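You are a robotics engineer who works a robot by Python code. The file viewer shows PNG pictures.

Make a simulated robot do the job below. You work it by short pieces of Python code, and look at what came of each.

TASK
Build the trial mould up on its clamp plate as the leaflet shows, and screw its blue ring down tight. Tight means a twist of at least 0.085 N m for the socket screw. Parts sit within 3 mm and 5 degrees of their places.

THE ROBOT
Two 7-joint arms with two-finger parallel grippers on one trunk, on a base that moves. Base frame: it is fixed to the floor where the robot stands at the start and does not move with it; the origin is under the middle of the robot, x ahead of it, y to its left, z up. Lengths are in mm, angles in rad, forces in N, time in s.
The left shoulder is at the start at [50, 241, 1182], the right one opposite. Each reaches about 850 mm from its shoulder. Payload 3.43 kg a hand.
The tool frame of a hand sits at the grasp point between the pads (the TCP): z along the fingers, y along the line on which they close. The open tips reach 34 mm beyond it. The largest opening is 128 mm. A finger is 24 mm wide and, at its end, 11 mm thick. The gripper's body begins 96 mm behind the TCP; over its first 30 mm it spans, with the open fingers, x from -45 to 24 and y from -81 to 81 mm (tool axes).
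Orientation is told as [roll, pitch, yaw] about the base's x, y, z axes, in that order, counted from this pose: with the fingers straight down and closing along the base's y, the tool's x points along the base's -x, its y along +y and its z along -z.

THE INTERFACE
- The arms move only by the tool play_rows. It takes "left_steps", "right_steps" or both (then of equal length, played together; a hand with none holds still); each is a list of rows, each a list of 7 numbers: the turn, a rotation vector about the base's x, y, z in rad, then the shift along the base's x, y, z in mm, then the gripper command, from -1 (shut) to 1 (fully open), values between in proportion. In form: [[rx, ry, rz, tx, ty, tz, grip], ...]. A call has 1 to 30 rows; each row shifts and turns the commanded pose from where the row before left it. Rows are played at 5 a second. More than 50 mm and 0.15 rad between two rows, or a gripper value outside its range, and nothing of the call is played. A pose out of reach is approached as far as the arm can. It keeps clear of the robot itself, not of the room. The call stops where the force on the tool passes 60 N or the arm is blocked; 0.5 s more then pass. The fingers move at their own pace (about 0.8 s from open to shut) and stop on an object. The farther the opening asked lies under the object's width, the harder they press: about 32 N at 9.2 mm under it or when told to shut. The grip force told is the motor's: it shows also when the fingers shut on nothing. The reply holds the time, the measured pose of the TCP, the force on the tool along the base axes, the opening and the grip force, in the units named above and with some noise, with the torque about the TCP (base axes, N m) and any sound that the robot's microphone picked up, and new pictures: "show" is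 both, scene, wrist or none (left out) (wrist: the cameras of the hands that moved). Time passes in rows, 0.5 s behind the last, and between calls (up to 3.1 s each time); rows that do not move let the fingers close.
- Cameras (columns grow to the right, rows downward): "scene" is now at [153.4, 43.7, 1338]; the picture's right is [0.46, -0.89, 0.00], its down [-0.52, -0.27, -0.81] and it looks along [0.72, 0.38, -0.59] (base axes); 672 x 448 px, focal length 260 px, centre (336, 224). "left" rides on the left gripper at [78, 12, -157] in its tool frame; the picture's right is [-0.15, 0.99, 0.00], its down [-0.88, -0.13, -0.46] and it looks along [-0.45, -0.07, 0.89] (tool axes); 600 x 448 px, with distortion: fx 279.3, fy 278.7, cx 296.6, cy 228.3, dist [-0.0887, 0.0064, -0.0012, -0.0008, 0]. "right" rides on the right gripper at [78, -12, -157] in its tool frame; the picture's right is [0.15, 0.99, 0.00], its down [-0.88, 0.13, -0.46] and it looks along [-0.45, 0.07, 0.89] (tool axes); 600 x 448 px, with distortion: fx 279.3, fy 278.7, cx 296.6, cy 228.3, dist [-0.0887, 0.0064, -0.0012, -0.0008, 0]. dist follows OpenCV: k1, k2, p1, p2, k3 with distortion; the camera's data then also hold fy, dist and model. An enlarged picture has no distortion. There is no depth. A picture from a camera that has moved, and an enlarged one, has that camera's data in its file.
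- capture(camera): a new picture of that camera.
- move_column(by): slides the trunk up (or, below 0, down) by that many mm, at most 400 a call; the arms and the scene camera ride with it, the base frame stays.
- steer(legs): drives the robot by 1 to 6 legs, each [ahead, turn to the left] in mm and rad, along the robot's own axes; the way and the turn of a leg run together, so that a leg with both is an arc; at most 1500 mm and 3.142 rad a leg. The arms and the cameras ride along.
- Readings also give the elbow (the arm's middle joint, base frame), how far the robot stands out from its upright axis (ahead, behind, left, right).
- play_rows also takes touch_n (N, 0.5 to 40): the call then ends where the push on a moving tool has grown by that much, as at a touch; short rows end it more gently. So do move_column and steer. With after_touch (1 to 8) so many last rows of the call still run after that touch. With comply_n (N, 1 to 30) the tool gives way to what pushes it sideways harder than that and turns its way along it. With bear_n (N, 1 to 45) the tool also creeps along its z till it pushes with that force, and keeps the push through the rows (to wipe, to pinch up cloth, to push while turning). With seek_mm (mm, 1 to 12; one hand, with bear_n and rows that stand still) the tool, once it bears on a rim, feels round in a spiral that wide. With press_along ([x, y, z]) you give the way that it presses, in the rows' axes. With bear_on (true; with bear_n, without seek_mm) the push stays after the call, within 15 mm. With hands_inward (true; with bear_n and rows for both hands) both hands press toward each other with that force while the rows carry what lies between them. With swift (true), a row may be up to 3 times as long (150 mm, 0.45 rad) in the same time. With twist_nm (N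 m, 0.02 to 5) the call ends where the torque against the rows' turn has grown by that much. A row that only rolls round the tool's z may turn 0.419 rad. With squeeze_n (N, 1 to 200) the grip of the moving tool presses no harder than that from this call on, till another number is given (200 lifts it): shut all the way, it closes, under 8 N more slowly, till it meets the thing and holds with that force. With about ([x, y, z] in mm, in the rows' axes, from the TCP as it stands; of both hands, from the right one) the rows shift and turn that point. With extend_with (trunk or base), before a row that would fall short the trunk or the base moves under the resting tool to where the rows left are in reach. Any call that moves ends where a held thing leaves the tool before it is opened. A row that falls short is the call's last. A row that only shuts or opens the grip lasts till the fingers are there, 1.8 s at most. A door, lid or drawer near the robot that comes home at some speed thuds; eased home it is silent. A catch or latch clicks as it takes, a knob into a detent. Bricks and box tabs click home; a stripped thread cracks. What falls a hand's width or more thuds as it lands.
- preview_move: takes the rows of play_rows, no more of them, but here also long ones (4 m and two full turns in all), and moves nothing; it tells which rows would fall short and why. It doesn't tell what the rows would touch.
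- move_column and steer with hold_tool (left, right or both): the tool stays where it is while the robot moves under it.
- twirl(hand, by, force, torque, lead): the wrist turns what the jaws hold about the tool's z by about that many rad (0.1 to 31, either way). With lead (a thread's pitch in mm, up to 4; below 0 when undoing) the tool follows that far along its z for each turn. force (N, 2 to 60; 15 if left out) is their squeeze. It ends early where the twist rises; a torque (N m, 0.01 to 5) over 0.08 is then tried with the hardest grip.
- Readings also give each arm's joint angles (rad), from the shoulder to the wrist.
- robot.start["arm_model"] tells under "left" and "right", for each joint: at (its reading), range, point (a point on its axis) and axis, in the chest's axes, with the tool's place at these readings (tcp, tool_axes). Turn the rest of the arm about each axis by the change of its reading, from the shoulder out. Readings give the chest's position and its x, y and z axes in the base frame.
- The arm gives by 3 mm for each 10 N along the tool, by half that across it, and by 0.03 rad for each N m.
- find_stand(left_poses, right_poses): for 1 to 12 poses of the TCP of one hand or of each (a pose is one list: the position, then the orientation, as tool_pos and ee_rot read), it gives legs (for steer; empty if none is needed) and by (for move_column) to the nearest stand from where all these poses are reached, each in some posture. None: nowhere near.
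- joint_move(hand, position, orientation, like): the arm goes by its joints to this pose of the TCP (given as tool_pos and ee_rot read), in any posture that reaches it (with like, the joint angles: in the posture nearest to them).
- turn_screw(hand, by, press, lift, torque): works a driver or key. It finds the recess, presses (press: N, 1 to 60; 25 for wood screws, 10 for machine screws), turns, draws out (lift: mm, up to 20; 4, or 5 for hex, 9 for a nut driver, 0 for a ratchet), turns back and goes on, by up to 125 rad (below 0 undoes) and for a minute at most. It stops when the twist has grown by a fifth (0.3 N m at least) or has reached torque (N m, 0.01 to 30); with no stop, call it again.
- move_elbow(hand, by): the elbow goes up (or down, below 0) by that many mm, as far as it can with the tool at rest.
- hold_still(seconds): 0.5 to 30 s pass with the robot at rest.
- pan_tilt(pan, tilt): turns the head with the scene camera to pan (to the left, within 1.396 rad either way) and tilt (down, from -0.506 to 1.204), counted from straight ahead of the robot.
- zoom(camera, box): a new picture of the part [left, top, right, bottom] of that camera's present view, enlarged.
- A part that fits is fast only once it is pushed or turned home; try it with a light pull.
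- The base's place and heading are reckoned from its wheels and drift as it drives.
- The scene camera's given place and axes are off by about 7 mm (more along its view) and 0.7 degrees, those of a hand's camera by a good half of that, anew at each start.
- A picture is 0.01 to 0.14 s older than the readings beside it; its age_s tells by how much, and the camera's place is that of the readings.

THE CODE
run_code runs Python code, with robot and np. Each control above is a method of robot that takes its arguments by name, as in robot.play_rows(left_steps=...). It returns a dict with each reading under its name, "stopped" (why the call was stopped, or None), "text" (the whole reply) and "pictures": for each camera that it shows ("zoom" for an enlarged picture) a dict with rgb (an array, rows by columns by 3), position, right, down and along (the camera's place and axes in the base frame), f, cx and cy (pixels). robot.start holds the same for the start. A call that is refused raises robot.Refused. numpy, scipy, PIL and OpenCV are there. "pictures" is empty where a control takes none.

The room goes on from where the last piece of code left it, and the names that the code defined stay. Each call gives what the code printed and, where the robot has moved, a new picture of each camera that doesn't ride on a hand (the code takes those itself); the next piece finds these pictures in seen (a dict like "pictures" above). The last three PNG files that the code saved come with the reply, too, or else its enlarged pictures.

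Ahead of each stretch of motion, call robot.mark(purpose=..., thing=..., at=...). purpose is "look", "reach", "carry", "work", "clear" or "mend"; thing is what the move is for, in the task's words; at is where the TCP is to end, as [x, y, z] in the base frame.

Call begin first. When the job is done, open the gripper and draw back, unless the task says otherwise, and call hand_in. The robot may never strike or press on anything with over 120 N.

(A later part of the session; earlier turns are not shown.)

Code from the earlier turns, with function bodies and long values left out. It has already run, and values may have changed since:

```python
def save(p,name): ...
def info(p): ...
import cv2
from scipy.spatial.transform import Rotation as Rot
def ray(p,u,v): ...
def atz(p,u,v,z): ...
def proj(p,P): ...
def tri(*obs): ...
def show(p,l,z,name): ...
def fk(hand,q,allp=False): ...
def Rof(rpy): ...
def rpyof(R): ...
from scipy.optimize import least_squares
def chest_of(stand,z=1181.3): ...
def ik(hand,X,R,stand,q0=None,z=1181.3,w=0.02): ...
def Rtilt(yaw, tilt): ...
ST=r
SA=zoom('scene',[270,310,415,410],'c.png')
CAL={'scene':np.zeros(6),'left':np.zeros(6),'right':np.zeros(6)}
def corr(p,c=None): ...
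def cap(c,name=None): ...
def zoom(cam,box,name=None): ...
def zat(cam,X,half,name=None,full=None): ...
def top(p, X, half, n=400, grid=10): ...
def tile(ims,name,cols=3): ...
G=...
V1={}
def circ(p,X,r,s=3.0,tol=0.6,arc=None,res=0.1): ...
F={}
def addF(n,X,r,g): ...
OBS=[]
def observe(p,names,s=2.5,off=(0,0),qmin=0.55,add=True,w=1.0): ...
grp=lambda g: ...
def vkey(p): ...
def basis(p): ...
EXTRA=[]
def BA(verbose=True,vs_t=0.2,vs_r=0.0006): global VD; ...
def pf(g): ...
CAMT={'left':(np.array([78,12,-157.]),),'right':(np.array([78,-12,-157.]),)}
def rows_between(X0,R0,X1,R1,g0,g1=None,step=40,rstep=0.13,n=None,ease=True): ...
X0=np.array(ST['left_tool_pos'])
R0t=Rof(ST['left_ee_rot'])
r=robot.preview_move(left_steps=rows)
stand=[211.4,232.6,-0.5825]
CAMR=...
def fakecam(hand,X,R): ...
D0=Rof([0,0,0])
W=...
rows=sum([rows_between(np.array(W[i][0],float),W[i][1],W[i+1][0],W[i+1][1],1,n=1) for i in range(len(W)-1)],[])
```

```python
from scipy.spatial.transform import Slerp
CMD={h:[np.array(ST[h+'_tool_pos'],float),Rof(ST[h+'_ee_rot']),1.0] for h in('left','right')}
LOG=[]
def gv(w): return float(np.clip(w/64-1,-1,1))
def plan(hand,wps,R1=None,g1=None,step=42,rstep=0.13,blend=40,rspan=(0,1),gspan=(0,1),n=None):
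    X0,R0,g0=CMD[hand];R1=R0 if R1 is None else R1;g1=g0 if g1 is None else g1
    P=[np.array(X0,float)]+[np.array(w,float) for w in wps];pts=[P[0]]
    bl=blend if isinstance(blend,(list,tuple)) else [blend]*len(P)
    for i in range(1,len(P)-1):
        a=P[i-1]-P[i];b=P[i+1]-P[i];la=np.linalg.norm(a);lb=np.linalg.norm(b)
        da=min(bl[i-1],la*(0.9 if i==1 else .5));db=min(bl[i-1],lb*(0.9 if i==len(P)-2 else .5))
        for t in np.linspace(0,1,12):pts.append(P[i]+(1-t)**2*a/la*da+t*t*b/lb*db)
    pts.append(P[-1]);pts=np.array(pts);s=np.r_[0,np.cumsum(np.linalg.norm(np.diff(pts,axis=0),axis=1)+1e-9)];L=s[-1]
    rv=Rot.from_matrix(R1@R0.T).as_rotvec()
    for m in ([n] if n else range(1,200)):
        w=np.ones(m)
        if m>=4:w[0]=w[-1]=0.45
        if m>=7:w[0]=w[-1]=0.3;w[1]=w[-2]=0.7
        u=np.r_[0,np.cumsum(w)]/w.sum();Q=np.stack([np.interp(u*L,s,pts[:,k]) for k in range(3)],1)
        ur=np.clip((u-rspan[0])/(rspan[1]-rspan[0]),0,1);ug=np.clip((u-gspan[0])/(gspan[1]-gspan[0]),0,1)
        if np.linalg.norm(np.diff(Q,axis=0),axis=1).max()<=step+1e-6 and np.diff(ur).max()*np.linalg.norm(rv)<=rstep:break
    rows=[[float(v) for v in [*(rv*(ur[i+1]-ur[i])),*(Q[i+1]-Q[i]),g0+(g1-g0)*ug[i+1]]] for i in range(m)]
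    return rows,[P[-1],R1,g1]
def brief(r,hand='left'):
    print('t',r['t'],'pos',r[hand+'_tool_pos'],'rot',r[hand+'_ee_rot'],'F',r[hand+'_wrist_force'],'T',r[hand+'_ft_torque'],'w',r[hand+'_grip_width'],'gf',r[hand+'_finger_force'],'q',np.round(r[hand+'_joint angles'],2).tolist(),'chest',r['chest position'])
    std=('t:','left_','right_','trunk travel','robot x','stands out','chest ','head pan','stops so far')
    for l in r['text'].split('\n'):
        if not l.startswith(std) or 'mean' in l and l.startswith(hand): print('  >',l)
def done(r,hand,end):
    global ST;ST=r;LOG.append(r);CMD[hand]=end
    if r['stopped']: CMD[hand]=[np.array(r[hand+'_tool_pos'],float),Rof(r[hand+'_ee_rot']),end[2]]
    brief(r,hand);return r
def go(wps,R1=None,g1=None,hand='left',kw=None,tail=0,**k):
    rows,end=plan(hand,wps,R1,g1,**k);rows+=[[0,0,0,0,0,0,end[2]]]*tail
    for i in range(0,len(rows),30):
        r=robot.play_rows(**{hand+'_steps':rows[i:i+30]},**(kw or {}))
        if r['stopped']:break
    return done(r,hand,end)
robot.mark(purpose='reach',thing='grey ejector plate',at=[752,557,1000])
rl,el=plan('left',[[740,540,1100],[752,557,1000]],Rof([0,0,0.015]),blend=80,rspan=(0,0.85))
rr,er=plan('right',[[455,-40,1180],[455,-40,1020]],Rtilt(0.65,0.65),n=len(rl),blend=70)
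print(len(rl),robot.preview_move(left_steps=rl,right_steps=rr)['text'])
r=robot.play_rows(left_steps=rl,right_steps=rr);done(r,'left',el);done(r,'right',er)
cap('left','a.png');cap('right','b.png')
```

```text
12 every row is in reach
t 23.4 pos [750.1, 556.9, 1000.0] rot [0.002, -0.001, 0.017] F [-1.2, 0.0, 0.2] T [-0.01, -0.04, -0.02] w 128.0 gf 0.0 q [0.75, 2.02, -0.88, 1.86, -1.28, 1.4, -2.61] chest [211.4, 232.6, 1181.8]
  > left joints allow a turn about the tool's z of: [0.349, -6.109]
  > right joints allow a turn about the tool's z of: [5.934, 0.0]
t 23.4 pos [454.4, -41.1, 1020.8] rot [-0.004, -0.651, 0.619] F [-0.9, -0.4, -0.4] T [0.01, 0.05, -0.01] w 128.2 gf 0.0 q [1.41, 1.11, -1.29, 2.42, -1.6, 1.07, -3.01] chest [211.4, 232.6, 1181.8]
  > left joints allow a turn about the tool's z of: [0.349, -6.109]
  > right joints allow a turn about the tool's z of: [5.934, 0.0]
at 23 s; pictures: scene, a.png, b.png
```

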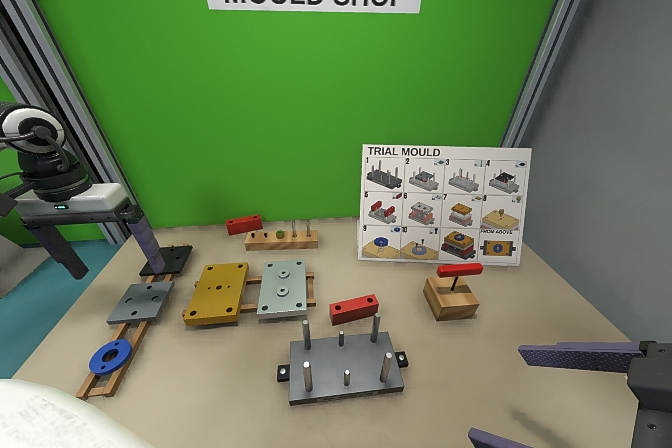

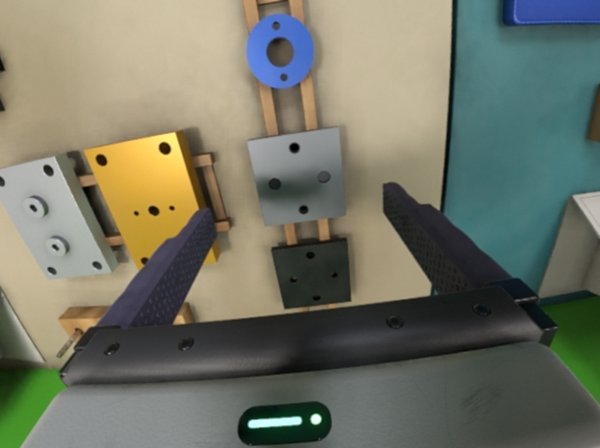

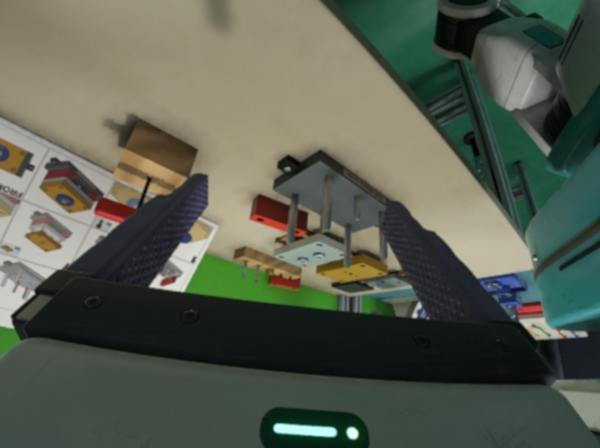

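```python
def look(cam,names,s=2.5,add=True,qmin=0.6):
    f=cap(cam);vs=[]
    for n in names:
        uv=proj(corr(f),F[n][0])[0];H,W=f['rgb'].shape[:2]
        if not(8<uv[0]<W-8 and 8<uv[1]<H-8) or np.dot(F[n][0]-f['position'],f['along'])<=0:continue
        p=zat(cam,F[n][0],F[n][1]+5,full=f)
        if p is not None: vs+=observe(p,[n],s=s,add=add,qmin=qmin)
    return vs
vs=look('left',grp('grey')+grp('black')+grp('ring')+['gFL','gFR','gC','gL','gR','cFL','cBL','cBR'],s=5)
vs+=look('right',['pFR','pBR','sF','sB','pBL'],s=6)
vs+=look('scene',grp('clamp')+['gFL','gBR','eF','rC'])
tile(vs,'a.png',9)
sd=BA()
for g in('clamp','core','gold','grey','black','ring'):pf(g)
print(sd['eF'],sd['pFL'])
V2={}
for c in ('scene','left','right'):
    f=cap(c);V2[c,'full']=f;print(info(f))
    for k,(X,h) in G.items(): V2[c,k]=zat(c,X,h,full=f)
save(V2['right','clamp'],'b.png');save(V2['left','grey'],'c.png')
```

```text
rms 0.044 0.052 worst [('pBR', 'right', np.float64(0.36)), ('kR', 'scene', np.float64(0.18)), ('sF', 'right', np.float64(0.17)), ('rF', 'right', np.float64(0.12))]
scene [ 0.0022  0.0066 -0.0034] [-2.96  4.53 -5.61] +- [0.0009 0.0011 0.001 ] [0.76 1.23 1.04]
left [0.0006 0.0059 0.0032] [ 0.2  -3.78 -6.44] +- [0.0011 0.0009 0.0011] [0.63 1.08 1.22]
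right [-0.0053 -0.0074 -0.0002] [1.95 0.13 3.58] +- [0.0009 0.001  0.0011] [0.76 0.93 1.37]
view deltas max [0.0004 0.0002 0.0006 0.0785 0.1248 0.101 ]
pFL [547.57 209.86 949.17]; pFR [549.01  85.86 949.18]; pBL [617.6  210.69 949.18]; pBR [619.09  86.69 949.16]; sF [549.23 147.95 908.24]; sB [617.26 148.76 908.27]; 
cFL [702.91 297.11 883.14]; cFR [703.68 227.11 883.13]; cBL [826.9  298.62 883.14]; cBR [827.67 228.61 883.13]; 
gFL [701.29 437.2  887.47]; gFR [702.08 367.18 887.46]; gBL [825.4  438.71 887.47]; gBR [826.16 368.68 887.47]; gC [763.75 402.93 887.47]; gL [763.5  423.94 887.46]; gR [763.91 381.91 887.47]; 
eF [720.87 562.18 877.37]; eB [788.89 563.32 877.37]; eL [754.36 588.73 877.37]; eR [755.17 536.64 877.36]; 
kF [850.8  564.34 874.66]; kB [918.76 565.45 874.66]; kL [884.37 590.88 874.66]; kR [885.22 538.96 874.65]; 
rC [634.82 560.72 875.56]; rF [613.79 560.34 875.56]; rB [655.84 561.09 875.56]; 
[0.62163778 0.70880809 1.2815401 ] [0.3523949  0.72088266 1.26348121]
{'position': [363.7, 184.9, 1338.5], 'right': [-0.1002, -0.995, -0.0001], 'down': [-0.5845, 0.0589, -0.8093], 'along': [0.8052, -0.081, -0.5874], 'f': 259.8, 'cx': 336.0, 'cy': 224.0, 'age_s': 0.047, 'cam': 'scene'}
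{'position': [672.4, 568.2, 1156.1], 'right': [0.1277, 0.9918, 0.001], 'down': [0.8819, -0.114, 0.4575], 'along': [0.4539, -0.0575, -0.8892], 'f': 279.3, 'cx': 296.6, 'cy': 228.3, 'fy': 278.7, 'dist': [-0.0887, 0.0064, -0.0012, -0.0008, 0.0], 'model': 'radial', 'age_s': 0.025, 'cam': 'left'}
{'position': [331.1, -139.3, 1098.9], 'right': [-0.6652, 0.741, -0.0915], 'down': [0.2703, 0.3533, 0.8956], 'along': [0.696, 0.571, -0.4353], 'f': 279.3, 'cx': 296.6, 'cy': 228.3, 'fy': 278.7, 'dist': [-0.0887, 0.0064, -0.0012, -0.0008, 0.0], 'model': 'radial', 'age_s': 0.046, 'cam': 'right'}
at 23 s; pictures: a.png, b.png, c.png
```

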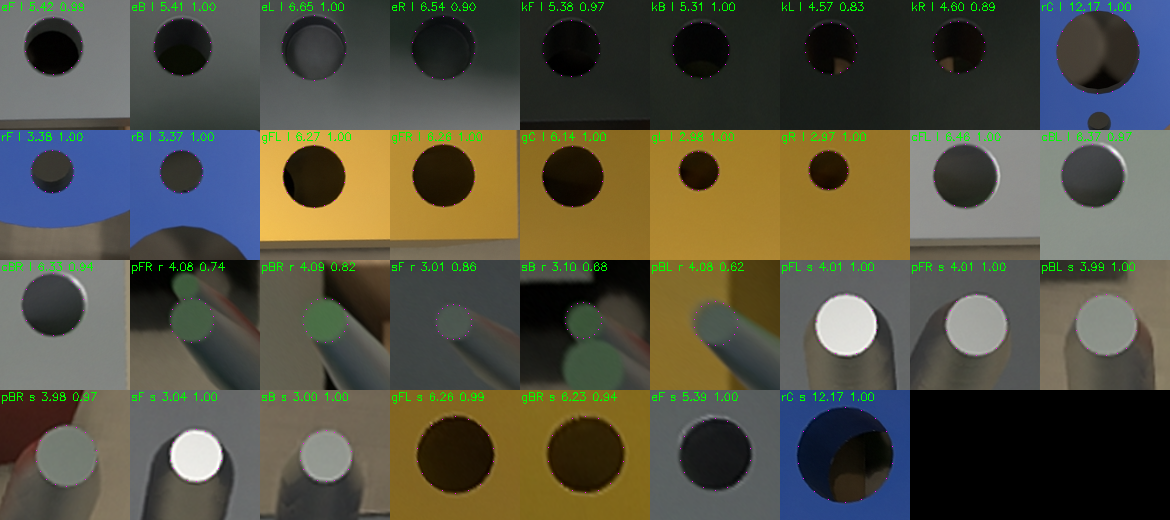

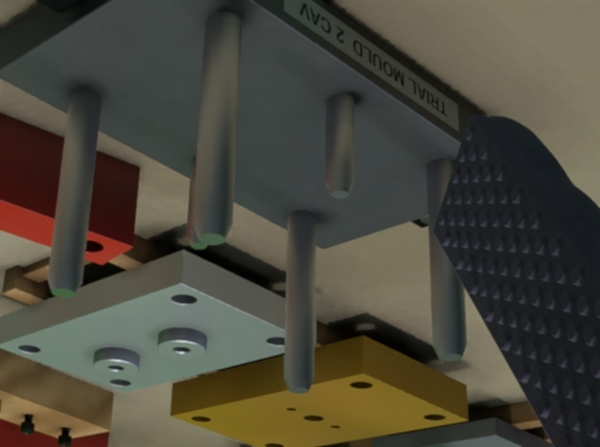

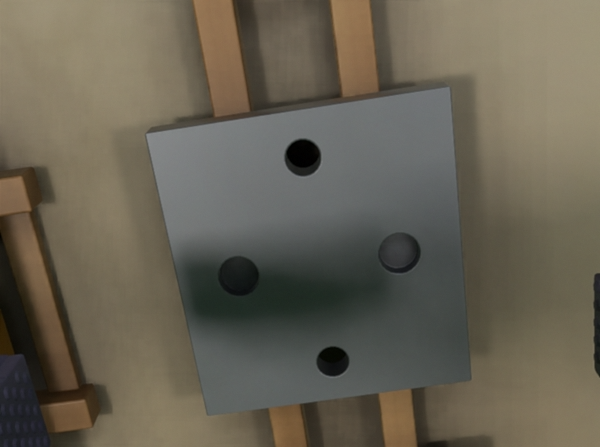

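```python
def height(p,uvt,zt,uvb):
    T=atz(corr(p),*uvt,zt);o,d=ray(corr(p),*uvb);t=np.dot(T[:2]-o[:2],d[:2])/np.dot(d[:2],d[:2]);B=o+t*d
    return T.round(1),B.round(1)
print('grey',height(V1['scene','grey'],(443,298),877.4,(456,319)),height(V1['scene','grey'],(122,328),877.4,(141,349)))
print([atz(corr(V2['left','grey']),u,v,877.4).round(1) for u,v in((146,134),(451,88),(471,380),(206,414))])
SA['cam']='scene'
print('clamp BR',tri((corr(SA),540,96),(corr(V2['right','clamp']),-2,75)),'BL',tri((corr(SA),104,140),(corr(V2['right','clamp']),325,246)))
# tool pose from the camera's nominal pose
for h in('left','right'):
    p=V2[h,'full'];R=Rof(ST[h+'_ee_rot']);print(h,(R.T@basis(p)).T.round(4),(R.T@(np.array(p['position'])-ST[h+'_tool_pos'])).round(2))
a=zoom('left',[160,190,260,265]);b=zoom('left',[365,170,465,245])
X=np.array(ST['left_tool_pos']);R=Rof(ST['left_ee_rot'])
ims=[]
for p,sg in((a,-1),(b,1)):
    im=p['rgb'].astype(np.uint8).copy()
    for pt in([12,64,34],[-12,64,34],[12,75,34],[12,64,0],[-12,64,0]):
        uv=proj(corr(p),X+R@(np.array(pt)*[1,sg,1]))[0];cv2.circle(im,tuple(int(round(v)) for v in uv),2,(255,0,0),-1)
    ims.append(im)
tile(ims,'a.png');FA,FB=a,b
```

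```text
grey (array([707.3, 515.3, 877.4]), array([707.1, 515.5, 866.7])) (array([706. , 607.3, 877.4]), array([706.1, 607.2, 866.3]))
[array([708. , 516.5, 877.4]), array([706.7, 608.1, 877.4]), array([802.1, 609.5, 877.4]), array([803. , 517.4, 877.4])]
clamp BR (array([632.43170647,  54.80007585, 870.80379769]), [0.4911999285797471, 0.491199928579763]) BL (array([631.39960316, 243.30399629, 869.2208552 ]), [1.0181007931107697, 1.018100793110679])
left [[-0.1445  0.9895  0.0011]
 [-0.8803 -0.1281 -0.4569]
 [-0.4519 -0.067   0.8895]] [  77.34   12.93 -156.15]
right [[ 0.1444  0.9895  0.0011]
 [-0.8809  0.1291 -0.4553]
 [-0.4507  0.0648  0.8903]] [  77.88   -9.07 -157.47]
at 23 s; pictures: a.png
```

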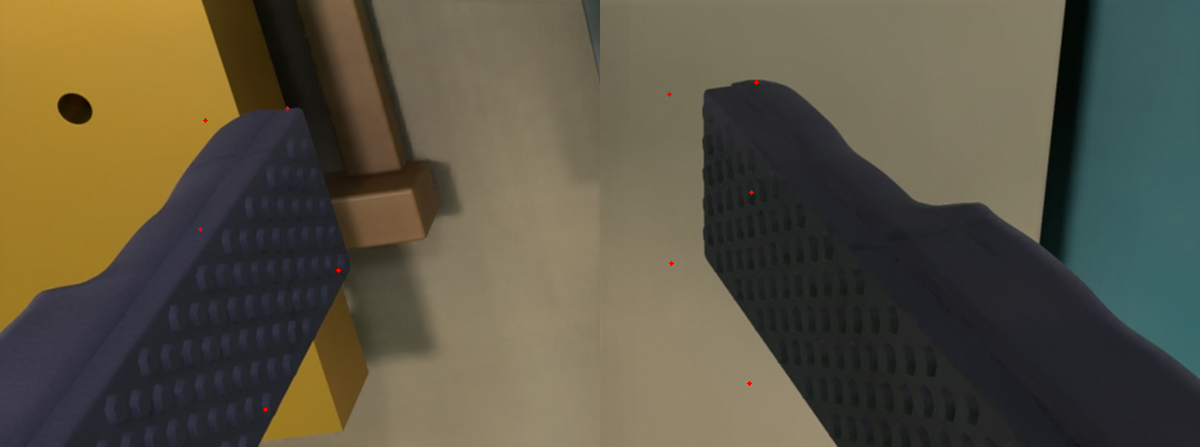

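```python
A=[]
for i in range(6):
    r=robot.hold_still(seconds=0.5);p=cap('left');pr=cap('right')
    q=r['left_joint angles'];x,Rk=fk('left',q);Rc=np.array(r['chest axes']).T
    print(r['left_tool_pos'],r['left_ee_rot'],p['position'],p['along'],(Rc@x+r['chest position']).round(1),'|',r['right_tool_pos'],pr['position'])
    A.append(r['left_tool_pos']+r['left_ee_rot']+r['right_tool_pos']+r['right_ee_rot'])
A=np.array(A);print(A.mean(0).round(4),A.std(0).round(4))
m=A.mean(0)
for pp,k in((p,0),(pr,6)):
    R=Rof(m[k+3:k+6]);print((R.T@basis(pp)).T.round(4),(R.T@(np.array(pp['position'])-m[k:k+3])).round(2))
print(r['text'])
```

```text
[750.1, 556.9, 1000.4] [0.002, -0.003, 0.017] [ 672.2  568.2 1156.4] [ 0.4545 -0.0576 -0.8888] [ 750.2  556.3 1000. ] | [454.5, -41.0, 1020.9] [ 331.2 -139.3 1098.8]
[750.1, 556.9, 1000.4] [0.002, -0.003, 0.017] [ 672.2  568.2 1156.4] [ 0.4545 -0.0575 -0.8889] [750.1 556.4 999.8] | [454.4, -41.1, 1020.8] [ 331.1 -139.3 1098.8]
[750.0, 557.0, 1000.4] [0.002, -0.003, 0.017] [ 672.2  568.2 1156.4] [ 0.4544 -0.0574 -0.8889] [750.1 556.4 999.8] | [454.4, -41.1, 1020.8] [ 331.2 -139.3 1098.8]
[750.0, 556.9, 1000.4] [0.002, -0.003, 0.017] [ 672.2  568.2 1156.4] [ 0.4544 -0.0575 -0.8889] [750.1 556.4 999.8] | [454.4, -41.1, 1020.8] [ 331.2 -139.3 1098.8]
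[750.0, 556.9, 1000.4] [0.002, -0.003, 0.017] [ 672.2  568.2 1156.4] [ 0.4543 -0.0576 -0.8889] [750.1 556.4 999.8] | [454.4, -41.0, 1020.8] [ 331.2 -139.3 1098.8]
[750.0, 556.9, 1000.4] [0.002, -0.003, 0.017] [ 672.2  568.2 1156.4] [ 0.4544 -0.0575 -0.8889] [750.1 556.4 999.8] | [454.4, -41.0, 1020.8] [ 331.2 -139.3 1098.8]
[ 750.0333  556.9167 1000.4       0.002    -0.003     0.017   454.4167  -41.05   1020.8167   -0.004    -0.651     0.619 ] [0.0471 0.0373 0.     0.     0.     0.     0.0373 0.05   0.0373 0.     0.     0.    ]
[[-0.1443  0.9895  0.0015]
 [-0.881  -0.1278 -0.4556]
 [-0.4507 -0.067   0.8902]] [  77.16   12.92 -156.21]
[[ 0.1448  0.9895  0.0012]
 [-0.8807  0.1294 -0.4556]
 [-0.4509  0.065   0.8902]] [  77.92   -9.16 -157.36]
t: 26.4
left_tool_pos: [750.0, 556.9, 1000.4]
left_ee_rot: [0.002, -0.003, 0.017]
left_wrist_force: [-0.3, -0.1, -0.8]
left_mean force: [-0.03, -0.13, -0.14]
left_ft_torque: [-0.03, 0.03, 0.01]
left_grip_width: 128.0
left_finger_force: 0.0
left_joint angles: [0.749, 2.023, -0.883, 1.859, -1.279, 1.403, -2.611]
left_elbow: [482.0, 685.7, 1277.3]
right_tool_pos: [454.4, -41.0, 1020.8]
right_ee_rot: [-0.004, -0.651, 0.619]
right_wrist_force: [0.3, 0.4, 0.2]
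right_mean force: [-0.15, 0.13, 0.13]
right_ft_torque: [0.01, -0.02, 0.0]
right_grip_width: 128.2
right_finger_force: 0.2
right_joint angles: [1.41, 1.107, -1.288, 2.424, -1.595, 1.072, -3.012]
right_elbow: [102.4, -302.7, 1163.2]
trunk travel left (down, up): [-353.0, 48.0]
robot x, y, heading: [211.4, 234.4, -0.583]
stands out: [434.0, 280.0, 641.0, 571.0]
chest position: [211.4, 232.7, 1181.8]
chest axes: [[0.8352, -0.5499, 0.0], [0.5499, 0.8352, 0.0], [0.0, 0.0, 1.0]]
head pan, tilt: [0.482, 0.628]
stops so far: 1
at 26 s; pictures: scene
```

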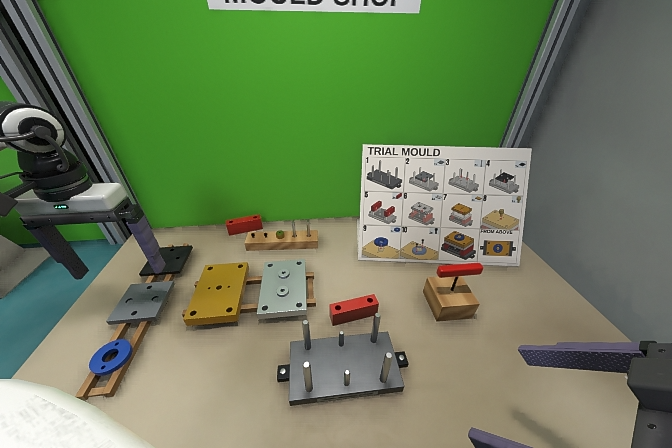

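```python
def orth(R):
    U,_,Vt=np.linalg.svd(R);return U@Vt
CAMR['left']=orth(np.array([[-0.1450,0.9894,0.0005],[-0.8807,-0.1288,-0.4558],[-0.4509,-0.0665,0.8901]]).T)
CAMT['left']=(np.array([77.8,12.1,-156.8]),)
def tcp(p=None):
    p=p or cap('left');R=basis(p)@CAMR['left'].T
    return np.array(p['position'])-R@CAMT['left'][0],R
X,R=tcp();print(X.round(2),rpyof(R).round(4))
T1=zat('scene',X+R@[0,64,25],15,'a.png');T2=zat('scene',X+R@[0,-64,25],15,'b.png')
for p,sg in((T1,1),(T2,-1)):print(proj(corr(p),[X+R@[12,64*sg,34],X+R@[-12,64*sg,34]]).round(0))
```

```text
[750.62 557.65 999.8 ] [ 0.0011 -0.0027  0.0177]
[[328. 275.]
 [380. 215.]]
[[331. 274.]
 [365. 216.]]
at 26 s; pictures: a.png, b.png
```

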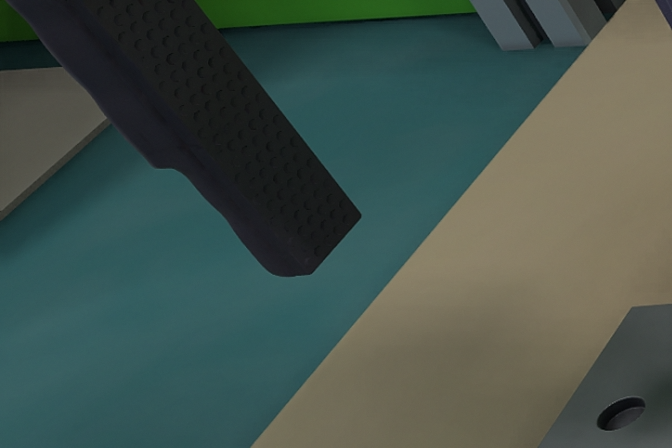

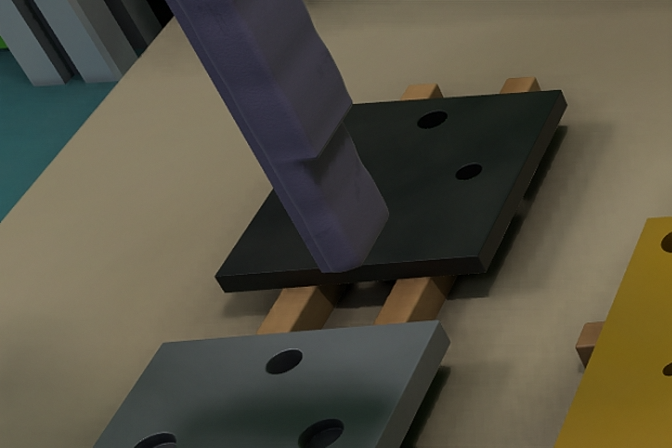

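```python
for o in([(T1,312,274),(FB,105,89)],[(T1,362,215),(FB,105,257)],[(T2,321,271),(FA,302,108)]):
    Y,e=tri(*[(corr(p),u,v) for p,u,v in o]);print((R.T@(Y-X)).round(1),np.round(e,2))
ce=np.mean([F[n][0] for n in grp('grey')],0);d=F['eB'][0]-F['eF'][0];ye=np.arctan2(d[1],d[0]);print(ce,ye)
def sync():
    X,R=tcp();CMD['left'][0]=X;CMD['left'][1]=R;return X,R
sync()
robot.mark(purpose='reach',thing='grey ejector plate',at=[float(ce[0]),float(ce[1]-2),903])
go([[ce[0],ce[1]-2.3,925]],Rof([0,0,ye]),gv(112),step=30)
X,R=tcp();print(X.round(2),rpyof(R).round(4))
vs=look('left',grp('grey')+['kF','kL','kR','rC','rB','gFL','gFR'],s=3);tile(vs,'a.png',9)
sd=BA();pf('grey');pf('clamp');cap('left','b.png')
```

```text
[12.6 67.4 32.7] [0.31 0.31]
[-10.6  67.4  32.3] [0.03 0.03]
[ 12.9 -62.2  32.1] [0.2 0.2]
[754.82263727 562.71703544 877.36938145] 0.016768805783743006
t 27.5 pos [754.4, 561.5, 926.1] rot [0.001, 0.005, 0.017] F [-0.1, 0.1, -0.4] T [0.04, 0.0, 0.01] w 112.1 gf 0.1 q [0.7, 1.95, -1.04, 1.84, -1.36, 1.21, -2.61] chest [211.1, 233.4, 1182.1]
  > left joints allow a turn about the tool's z of: [0.349, -6.283]
[754.32 560.16 925.53] [-0.0009  0.0037  0.0169]
rms 0.042 0.053 worst [('pBR', 'right', np.float64(0.33)), ('kR', 'scene', np.float64(0.21)), ('sF', 'right', np.float64(0.16)), ('rB', 'right', np.float64(0.13))]
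scene [ 0.0021  0.0067 -0.0036] [-3.19  5.26 -4.63] +- [0.0009 0.001  0.001 ] [0.73 1.18 0.99]
left [0.0007 0.0056 0.003 ] [ 0.15 -4.26 -5.19] +- [0.001  0.0008 0.0011] [0.62 1.03 1.15]
right [-0.0053 -0.0076 -0.0003] [ 2.42 -0.26  4.72] +- [0.0009 0.001  0.0011] [0.74 0.9  1.31]
view deltas max [0.0002 0.0007 0.0006 0.4125 0.2027 0.3652]
eF [720.48 561.55 876.97]; eB [788.32 562.67 876.97]; eL [753.89 588.04 876.96]; eR [754.69 536.1  876.95]; 
pFL [547.51 209.94 948.7 ]; pFR [548.95  86.18 948.71]; pBL [617.4  210.77 948.71]; pBR [618.9   87.01 948.69]; sF [549.16 148.14 907.86]; sB [617.05 148.96 907.88];
at 27 s; pictures: scene, a.png, b.png
```

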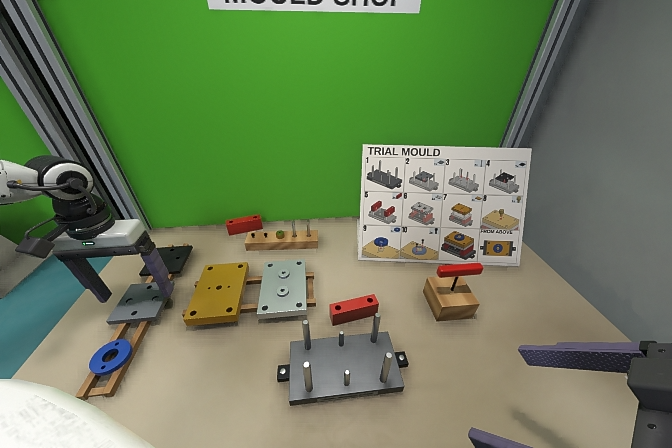

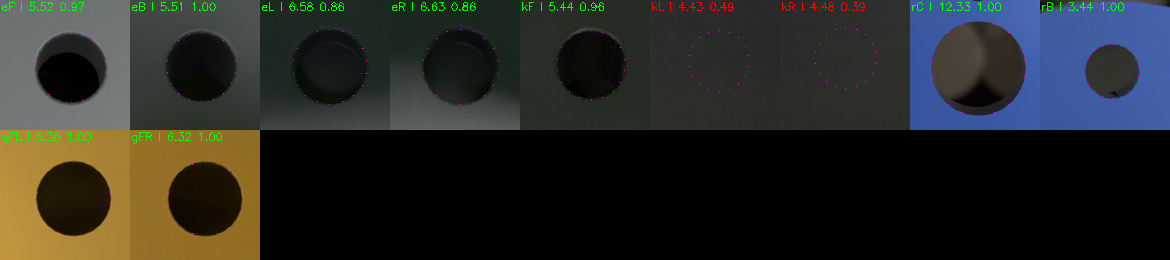

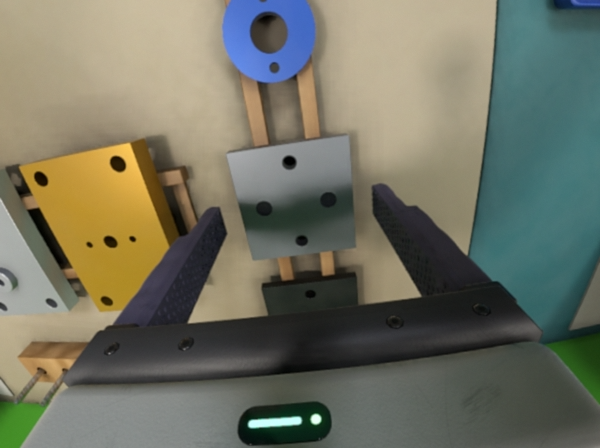

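```python
FO=[(FA,(302,108),(11.6,-64.8,33.5)),(FA,(350,268),(-11.6,-64.8,33.5)),(FB,(105,89),(11.6,64.8,33.5)),(FB,(105,257),(-11.6,64.8,33.5))]
FD=np.array([basis(p).T@ray(corr(p,np.zeros(6)),*uv)[1] for p,uv,_ in FO]);FP=np.array([o[2] for o in FO])
def fing(C,X):
    c=C[1];Rc=CAMR['left']@Rot.from_rotvec(c[:3]).as_matrix();P=CAMT['left'][0]+CAMR['left']@c[3:]
    d=(FP-P)@Rc;return ((d-FD*np.linalg.norm(d,axis=1,keepdims=True))/0.3).ravel()
def scale(C,X):return np.array([np.linalg.norm(X('pFL')-X('pFR'))-124,np.linalg.norm(X('pBL')-X('pBR'))-124])/0.1
EXTRA[:]=[fing,scale]
sd=BA(vs_t=0.7,vs_r=0.002);print((fing(np.array([CAL[c] for c in CAL]),None)*.3).round(2))
for k,v in VD.items():print(k[:4],v[:3].round(4),v[3:].round(2))
for g in('clamp','core','gold','grey','black','ring'):pf(g)
def pnp(obs,vs_t=0.8,vs_r=0.0025):
    p=obs[0][1];c0=CAL[p['cam']];R0_=basis(p);P0=np.array(p['position'],float)
    D=np.array([basis(o[1]).T@ray(corr(o[1],np.zeros(6)),*o[2])[1] for o in obs]);X=np.array([F[o[0]][0] for o in obs])
    def res(v,raw=False):
        c=c0+v;d=(X-P0-R0_@c[3:])@(R0_@Rot.from_rotvec(c[:3]).as_matrix());dist=np.linalg.norm(d,axis=1,keepdims=True);e=d-D*dist
        if raw:return np.linalg.norm(e,axis=1)
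        e=e/(0.05+dist*0.00015);m=np.linalg.norm(e,axis=1,keepdims=True);e=e/np.sqrt(np.sqrt(1+(m/2)**2))
        return np.r_[e.ravel(),v[:3]/vs_r,v[3:]/vs_t]
    s=least_squares(res,np.zeros(6),x_scale=[.002]*3+[1]*3);return c0+s.x,res(s.x,True)
def toolof(p,c):
    q=corr(p,c);cl=CAL['left'];Rc=CAMR['left']@Rot.from_rotvec(cl[:3]).as_matrix();P=CAMT['left'][0]+CAMR['left']@cl[3:]
    R=basis(q)@Rc.T;return q['position']-R@P,R
ob=[o for o in OBS if vkey(o[1])==vkey(OBS[-1][1])]
c,e=pnp(ob);X,R=toolof(ob[0][1],c);print(e.round(2),X.round(2),rpyof(R).round(4),tcp()[0].round(2))
```

```text
rms 0.03 0.045 worst [('kR', 'scene', np.float64(0.18)), ('pBR', 'right', np.float64(0.12)), ('eL', 'right', np.float64(0.1)), ('pFR', 'right', np.float64(0.1))]
scene [ 0.0019  0.0088 -0.003 ] [-1.7   4.81 -4.93] +- [0.0017 0.0019 0.0017] [0.86 0.83 0.79]
left [0.0002 0.0033 0.004 ] [-1.51 -3.09 -4.31] +- [0.0015 0.0015 0.0013] [0.36 0.34 0.47]
right [-0.0049 -0.0084  0.0008] [ 0.98 -0.37  3.95] +- [0.0016 0.0017 0.0017] [0.78 0.74 0.88]
view deltas max [0.001  0.0016 0.0012 0.8834 0.7748 0.6422]
[-0.08  0.2  -0.01  0.14 -0.17  0.04 -0.15  0.17  0.07 -0.04 -0.18  0.  ]
('scene', np.float64(363.6), np.float64(184.9), np.float64(1338.0)) [0.     0.0003 0.    ] [ 0.1   0.06 -0.08]
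('left', np.float64(519.6), np.float64(344.4), np.float64(1376.8)) [0.0003 0.0007 0.0001] [ 0.88  0.46 -0.64]
('right', np.float64(388.6), np.float64(91.8), np.float64(1371.2)) [-0.001  -0.0016  0.0002] [-0.12  0.74 -0.  ]
('left', np.float64(672.4), np.float64(568.2), np.float64(1156.1)) [0.     0.0005 0.0012] [-0.64 -0.55 -0.54]
('right', np.float64(331.1), np.float64(-139.3), np.float64(1098.9)) [ 0.     -0.0001 -0.0001] [ 0.21 -0.77  0.16]
('scene', np.float64(363.7), np.float64(184.9), np.float64(1338.5)) [ 0.0001  0.0003 -0.0002] [-0.15  0.09  0.01]
('left', np.float64(676.9), np.float64(571.1), np.float64(1082.6)) [-0.0002  0.0006  0.0001] [ 0.31 -0.29  0.39]
pFL [547.56 207.72 948.61]; pFR [548.78  83.74 948.63]; pBL [617.56 208.38 948.6 ]; pBR [618.83  84.41 948.6 ]; sF [549.07 145.77 907.81]; sB [617.02 146.46 907.83]; 
cFL [702.96 294.5  882.47]; cFR [703.63 224.52 882.47]; cBL [826.85 295.72 882.47]; cBR [827.49 225.75 882.47]; 
gFL [701.65 434.52 886.66]; gFR [702.29 364.53 886.66]; gBL [825.64 435.71 886.66]; gBR [826.33 365.76 886.66]; gC [763.98 400.12 886.66]; gL [763.77 421.12 886.66]; gR [764.11 379.11 886.66]; 
eF [721.49 559.33 876.41]; eB [789.42 560.31 876.41]; eL [754.99 585.78 876.41]; eR [755.71 533.78 876.4 ]; 
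kF [851.31 561.21 873.67]; kB [919.2  562.16 873.68]; kL [884.88 587.64 873.68]; kR [885.66 535.77 873.67]; 
rC [635.48 558.08 874.65]; rF [614.48 557.75 874.65]; rB [656.48 558.39 874.64]; 
[0.03 0.02 0.03 0.04 0.   0.01 0.02 0.01 0.01] [754.32 560.59 925.06] [-0.0003  0.0034  0.0171] [754.32 560.16 925.53]
at 27 s; pictures: none, as the robot has not moved
```

```python
def loc(names,cam='left',s=2.5,keep=False,name=None,set_=True):
    n0=len(OBS);vs=look(cam,names,s=s);ob=OBS[n0:]
    if not keep: del OBS[n0:]
    if name and vs: tile(vs,name,9)
    if len(ob)==0:
        p=cap(cam);c=CAL[cam];e=[]
    else:
        p=ob[0][1];c,e=pnp(ob)
    global CUR;CUR[cam]=c
    print('loc',cam,[o[0] for o in ob],np.round(e,2),'d',(c-CAL[cam]).round(4))
    if cam=='left':
        X,R=toolof(p,c);print('  tool',X.round(2),rpyof(R).round(4))
        if set_: CMD['left'][0]=X;CMD['left'][1]=R
        return X,R
CUR={k:v.copy() for k,v in CAL.items()}
CMD['left'][0]=X;CMD['left'][1]=R
def cen(g):return np.mean([F[n][0] for n in (grp(g) if isinstance(g,str) else g)],0)
def ang(a,b):d=F[b][0]-F[a][0];return float(np.arctan2(d[1],d[0]))
def grip(g,**kw):
    r=robot.play_rows(left_steps=[[0,0,0,0,0,0,g]],**kw);return done(r,'left',[CMD['left'][0],CMD['left'][1],g])
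def mark(purpose,thing,at):robot.mark(purpose=purpose,thing=thing,at=[round(float(v),1) for v in at])
ce=cen('grey');ye=ang('eF','eB')
go([[ce[0],ce[1],901.5]],Rof([0,0,ye]),gv(102),step=15)
grip(-1)
X,R=loc(['kF','rC','rB','gFL','gFR','gC'])
zat('scene',ce,70,'a.png');cap('left','b.png')
```

```text
t 28.4 pos [755.1, 559.0, 902.7] rot [0.0, 0.004, 0.009] F [0.1, -0.3, -0.9] T [0.01, -0.04, -0.02] w 102.1 gf 0.0 q [0.68, 1.92, -1.08, 1.83, -1.39, 1.15, -2.6] chest [211.2, 233.5, 1182.0]
  > left joints allow a turn about the tool's z of: [0.349, -6.283]
t 29.5 pos [755.1, 559.0, 902.8] rot [0.0, 0.002, 0.009] F [-0.9, -0.4, -1.1] T [-0.02, 0.01, -0.01] w 91.8 gf 31.9 q [0.68, 1.92, -1.08, 1.83, -1.39, 1.15, -2.6] chest [211.2, 233.5, 1182.0]
  > left_mean force: [0.1, -0.18, -0.01]
  > left joints allow a turn about the tool's z of: [0.349, -6.283]
loc left ['kF', 'rC', 'rB', 'gFL', 'gFR', 'gC'] [0.03 0.02 0.01 0.02 0.01 0.  ] d [-0.0007  0.0012 -0.0006 -0.4754 -0.3217 -0.4464]
  tool [755.23 559.76 902.59] [0.0009 0.0033 0.0079]
at 30 s; pictures: scene, a.png, b.png
```

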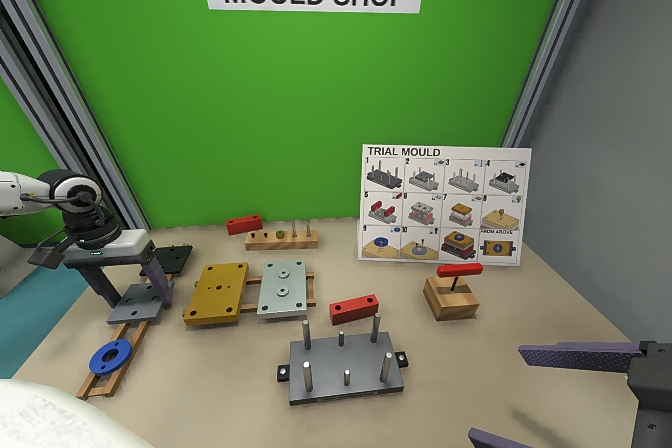

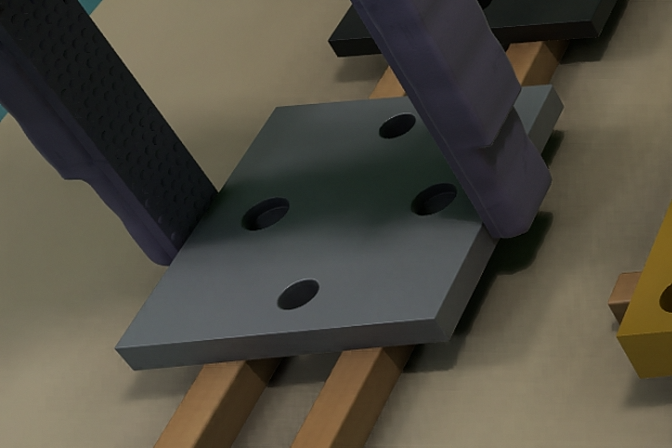

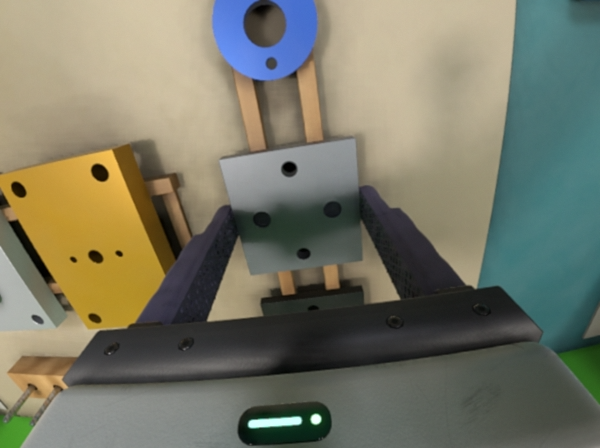

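```python
H={}  # held features in the tool frame
def hold(names,X,R):
    H.clear()
    for n in names:H[n]=R.T@(F[n][0]-X)
def inhand(X,R,s=3,name=None,sig=(0.02,0.02,0.02,2,2,0.7),names=None):
    # X,R: located tool pose; CUR['left'] the view's correction
    old=CAL['left'];CAL['left']=CUR['left'];n0=len(OBS)
    try:
        for n in H:F['h_'+n]=[X+R@H[n],F[n][1],'held']
        vs=look('left',['h_'+n for n in (names or H)],s=s);ob=OBS[n0:];del OBS[n0:]
        rays=[ray(corr(o[1]),*o[2]) for o in ob]
    finally:CAL['left']=old
    if name:tile(vs,name,9)
    P={n:X+R@H[n] for n in H};c=np.mean(list(P.values()),0)
    mv=lambda v,Y:c+Rot.from_rotvec(v[:3]).apply(Y-c)+v[3:]
    def res(v):
        e=[]
        for o,(O,d) in zip(ob,rays):
            w=mv(v,P[o[0][2:]])-O;e.append((w-d*(w@d))/0.06)
        return np.r_[np.ravel(e),v/np.array(sig)]
    so=least_squares(res,np.zeros(6),x_scale=[.01]*3+[1]*3,loss='soft_l1',f_scale=2);v=so.x
    print('inhand',[o[0] for o in ob],'shift',v.round(4),'res',np.abs(so.fun[:-6]*0.06).max().round(2) if ob else None)
    out={n:mv(v,P[n]) for n in H}
    for n in H:H[n]=R.T@(out[n]-X)
    print('  ',{n:out[n].round(2).tolist() for n in out});return out
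hold(grp('grey'),X,R)
C0=cen(['pFL','pFR','pBL','pBR']);Y0=(ang('pFR','pFL')+ang('pBR','pBL'))/2-np.pi/2;print(C0,Y0)
mark('carry','grey ejector plate',[C0[0],C0[1],908])
go([[X[0],X[1],1015],[C0[0],C0[1],1015],[C0[0],C0[1],953]],Rof([0,0,Y0]),blend=[80,25],tail=2)
X,R=loc(['pFL','pFR','pBL','pBR','cFL','cFR'],name='c.png',s=3.5);o=inhand(X,R)
cap('left','a.png');zat('right',[C0[0],C0[1],915],70,'b.png')
```

```text
[583.18496276 146.06103279 948.60855345] 0.010071029934179965
t 33.3 pos [583.7, 148.8, 955.4] rot [-0.004, -0.002, 0.011] F [1.5, -0.9, -8.1] T [0.0, 0.0, 0.03] w 91.8 gf 31.9 q [1.49, 0.71, -1.44, 2.15, -1.58, 1.66, -1.11] chest [212.2, 233.5, 1178.8]
  > left_mean force: [-0.41, -0.23, -8.62]
  > left joints allow a turn about the tool's z of: [1.745, -4.014]
loc left ['pFL', 'pFR', 'cFR'] [0.   0.02 0.02] d [ 0.0008  0.0015  0.0004  0.0183 -0.875  -0.9392]
  tool [583.55 148.03 953.62] [-0.0025 -0.0008  0.0108]
inhand ['h_eF', 'h_eB', 'h_eL', 'h_eR'] shift [ 0.0001 -0.0043  0.0009  0.2446 -0.031  -0.4252] res 0.15
   {'eF': [550.17, 147.35, 926.74], 'eB': [618.1, 148.59, 927.31], 'eL': [583.57, 173.93, 926.93], 'eR': [584.48, 121.93, 927.1]}
at 33 s; pictures: scene, c.png, a.png, b.png
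```

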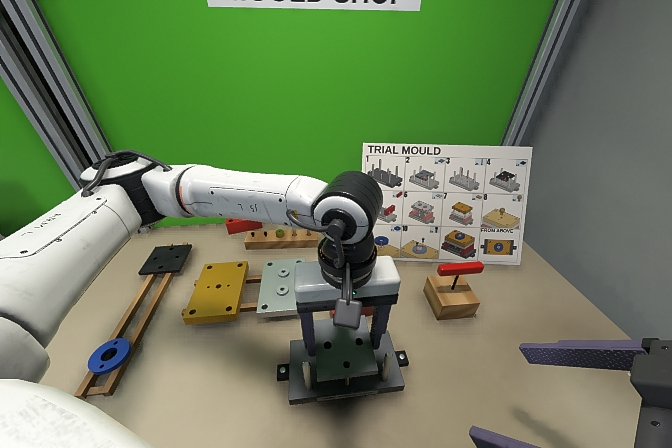

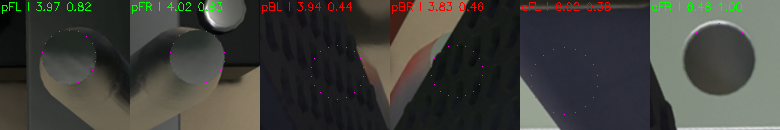

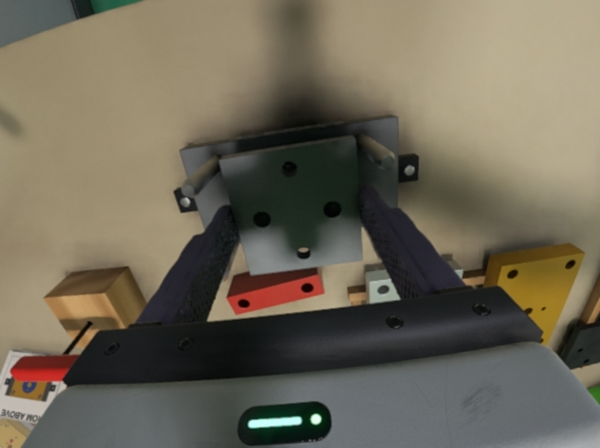

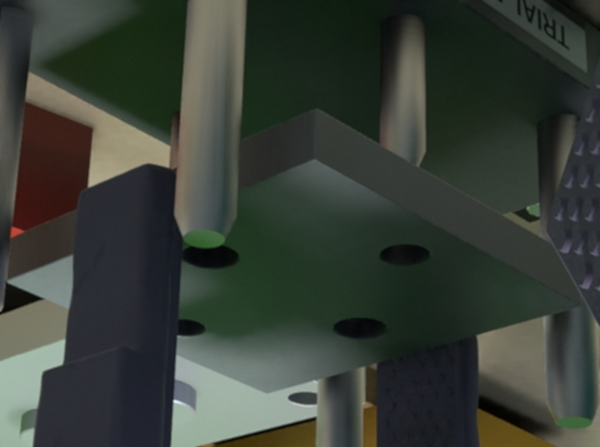

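```python
def aim(pairs,z,level=None):
    # tool pose that puts the held features over the targets, level, at height z
    X,R=CMD['left'][:2];P={n:R@H[n] for n in H};Rl=np.eye(3)
    A=np.array([P[n] for n in (level or H)])
    if len(A)>=3:
        nn=np.linalg.svd(A-A.mean(0))[2][2];nn*=np.sign(nn[2]);Rl=Rot.from_rotvec(np.cross(nn,[0,0,1])).as_matrix()
    a=np.array([Rl@P[n] for n in pairs]);b=np.array([F[t][0] if isinstance(t,str) else t for t in pairs.values()])
    ac=(a-a.mean(0))[:,:2];bc=(b-b.mean(0))[:,:2]
    th=np.arctan2((ac[:,0]*bc[:,1]-ac[:,1]*bc[:,0]).sum(),(ac*bc).sum()) if len(a)>1 else 0.
    Rz=Rot.from_euler('z',th).as_matrix();Xn=np.r_[b.mean(0)[:2],z]-Rz@a.mean(0)
    print('aim d',(Xn-X).round(2),'turn',Rot.from_matrix(Rz@Rl).as_rotvec().round(4))
    return Xn,Rz@Rl@R
Xn,Rn=aim({'eF':'sF','eB':'sB'},920)
go([Xn],Rn,n=2,tail=2)
X,R=loc(['pFL','pFR','cFR','gFL','gFR']);o=inhand(X,R)
Xn,Rn=aim({'eF':'sF','eB':'sB'},915)
```

```text
aim d [-0.86 -1.94 -7.02] turn [ 0.0032  0.0084 -0.008 ]
t 34.1 pos [584.4, 144.6, 945.1] rot [0.001, 0.007, 0.005] F [1.1, 0.1, -7.5] T [0.04, -0.01, 0.01] w 91.8 gf 32.1 q [1.48, 0.7, -1.45, 2.13, -1.6, 1.65, -1.13] chest [212.3, 233.4, 1178.8]
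  > left_mean force: [-0.45, -0.29, -7.81]
  > left joints allow a turn about the tool's z of: [1.745, -4.189]
loc left ['pFL', 'pFR', 'cFR', 'gFL', 'gFR'] [0.04 0.02 0.06 0.   0.02] d [ 0.0004 -0.0004 -0.0017  0.4176 -1.4297  0.0062]
  tool [583.15 144.76 945.16] [0.0008 0.0075 0.003 ]
inhand ['h_eF', 'h_eB', 'h_eL', 'h_eR'] shift [ 0.002   0.0006 -0.0002  0.072  -0.0113 -0.1425] res 0.06
   {'eF': [549.61, 144.43, 918.43], 'eB': [617.55, 145.13, 918.39], 'eL': [583.23, 170.74, 918.45], 'eR': [583.72, 118.73, 918.35]}
aim d [-0.55  1.39 -3.41] turn [-0.0021 -0.0005  0.    ]
at 34 s; pictures: scene, 269_zoom.png, 270_zoom.png, 271_zoom.png
```

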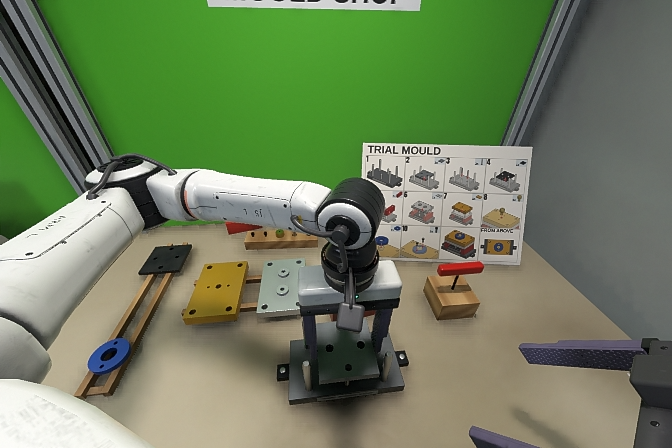

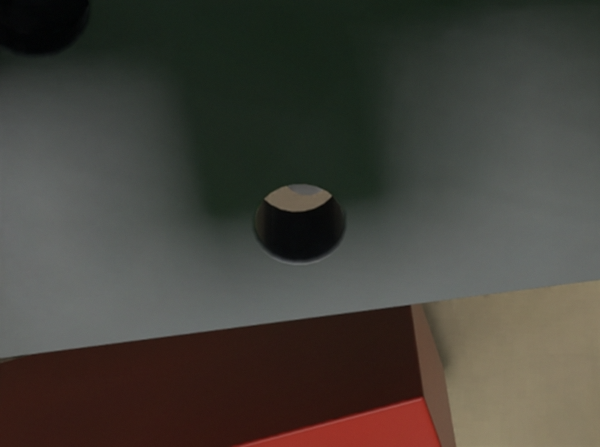

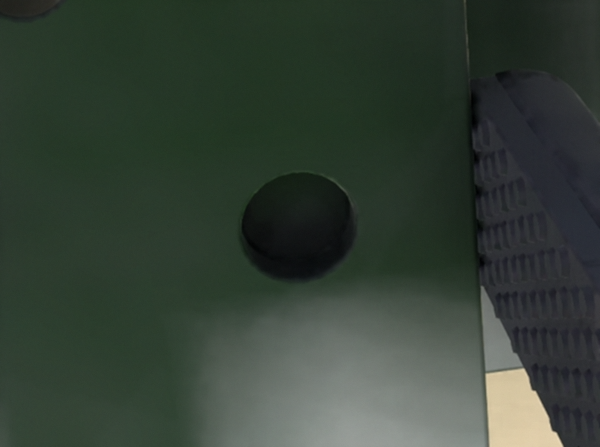

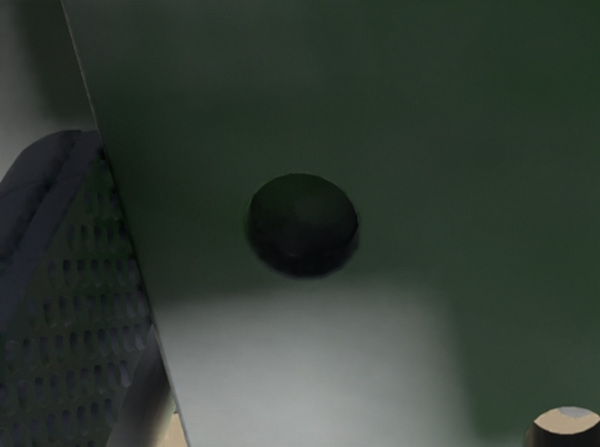

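```python
Xa=Xn+[0,-0.1,1.0]
go([Xa,Xa+[0,0,-20]],blend=0.5,step=3,kw=dict(touch_n=6),tail=2)
X,R=loc(['pFL','pFR','cFR','gFL','gFR']);o=inhand(X,R)
Xn,Rn=aim({'eF':'sF','eB':'sB'},880)
zat('right',[C0[0],C0[1],895],70,'b.png')
```

```text
t 36.1 pos [584.2, 144.5, 931.5] rot [0.002, 0.002, 0.006] F [3.3, 1.0, -9.3] T [0.0, -0.07, 0.0] w 91.8 gf 32.7 q [1.45, 0.7, -1.48, 2.14, -1.64, 1.64, -1.12] chest [212.6, 233.5, 1178.8]
  > left joints allow a turn about the tool's z of: [1.745, -4.189]
  > stopped in row 8 (left hand): the force on the tool changed by as much as was asked; the commanded pose now lies on the row's line, as far along as the tool got
loc left ['pFL', 'pFR', 'gFR'] [0.04 0.02 0.02] d [ 0.0007  0.0024  0.      0.6038 -1.291  -2.2591]
  tool [582.69 145.54 931.3 ] [0.003  0.0025 0.0045]
inhand ['h_eF', 'h_eL', 'h_eR'] shift [ 0.0008 -0.0153  0.      0.0968 -0.0299 -0.0517] res 0.02
   {'eF': [549.39, 145.19, 903.82], 'eB': [617.31, 145.98, 905.18], 'eL': [582.95, 171.54, 904.61], 'eR': [583.53, 119.54, 904.36]}
aim d [  0.23   0.66 -24.49] turn [-0.0051  0.0198 -0.0015]
at 36 s; pictures: scene, b.png
```

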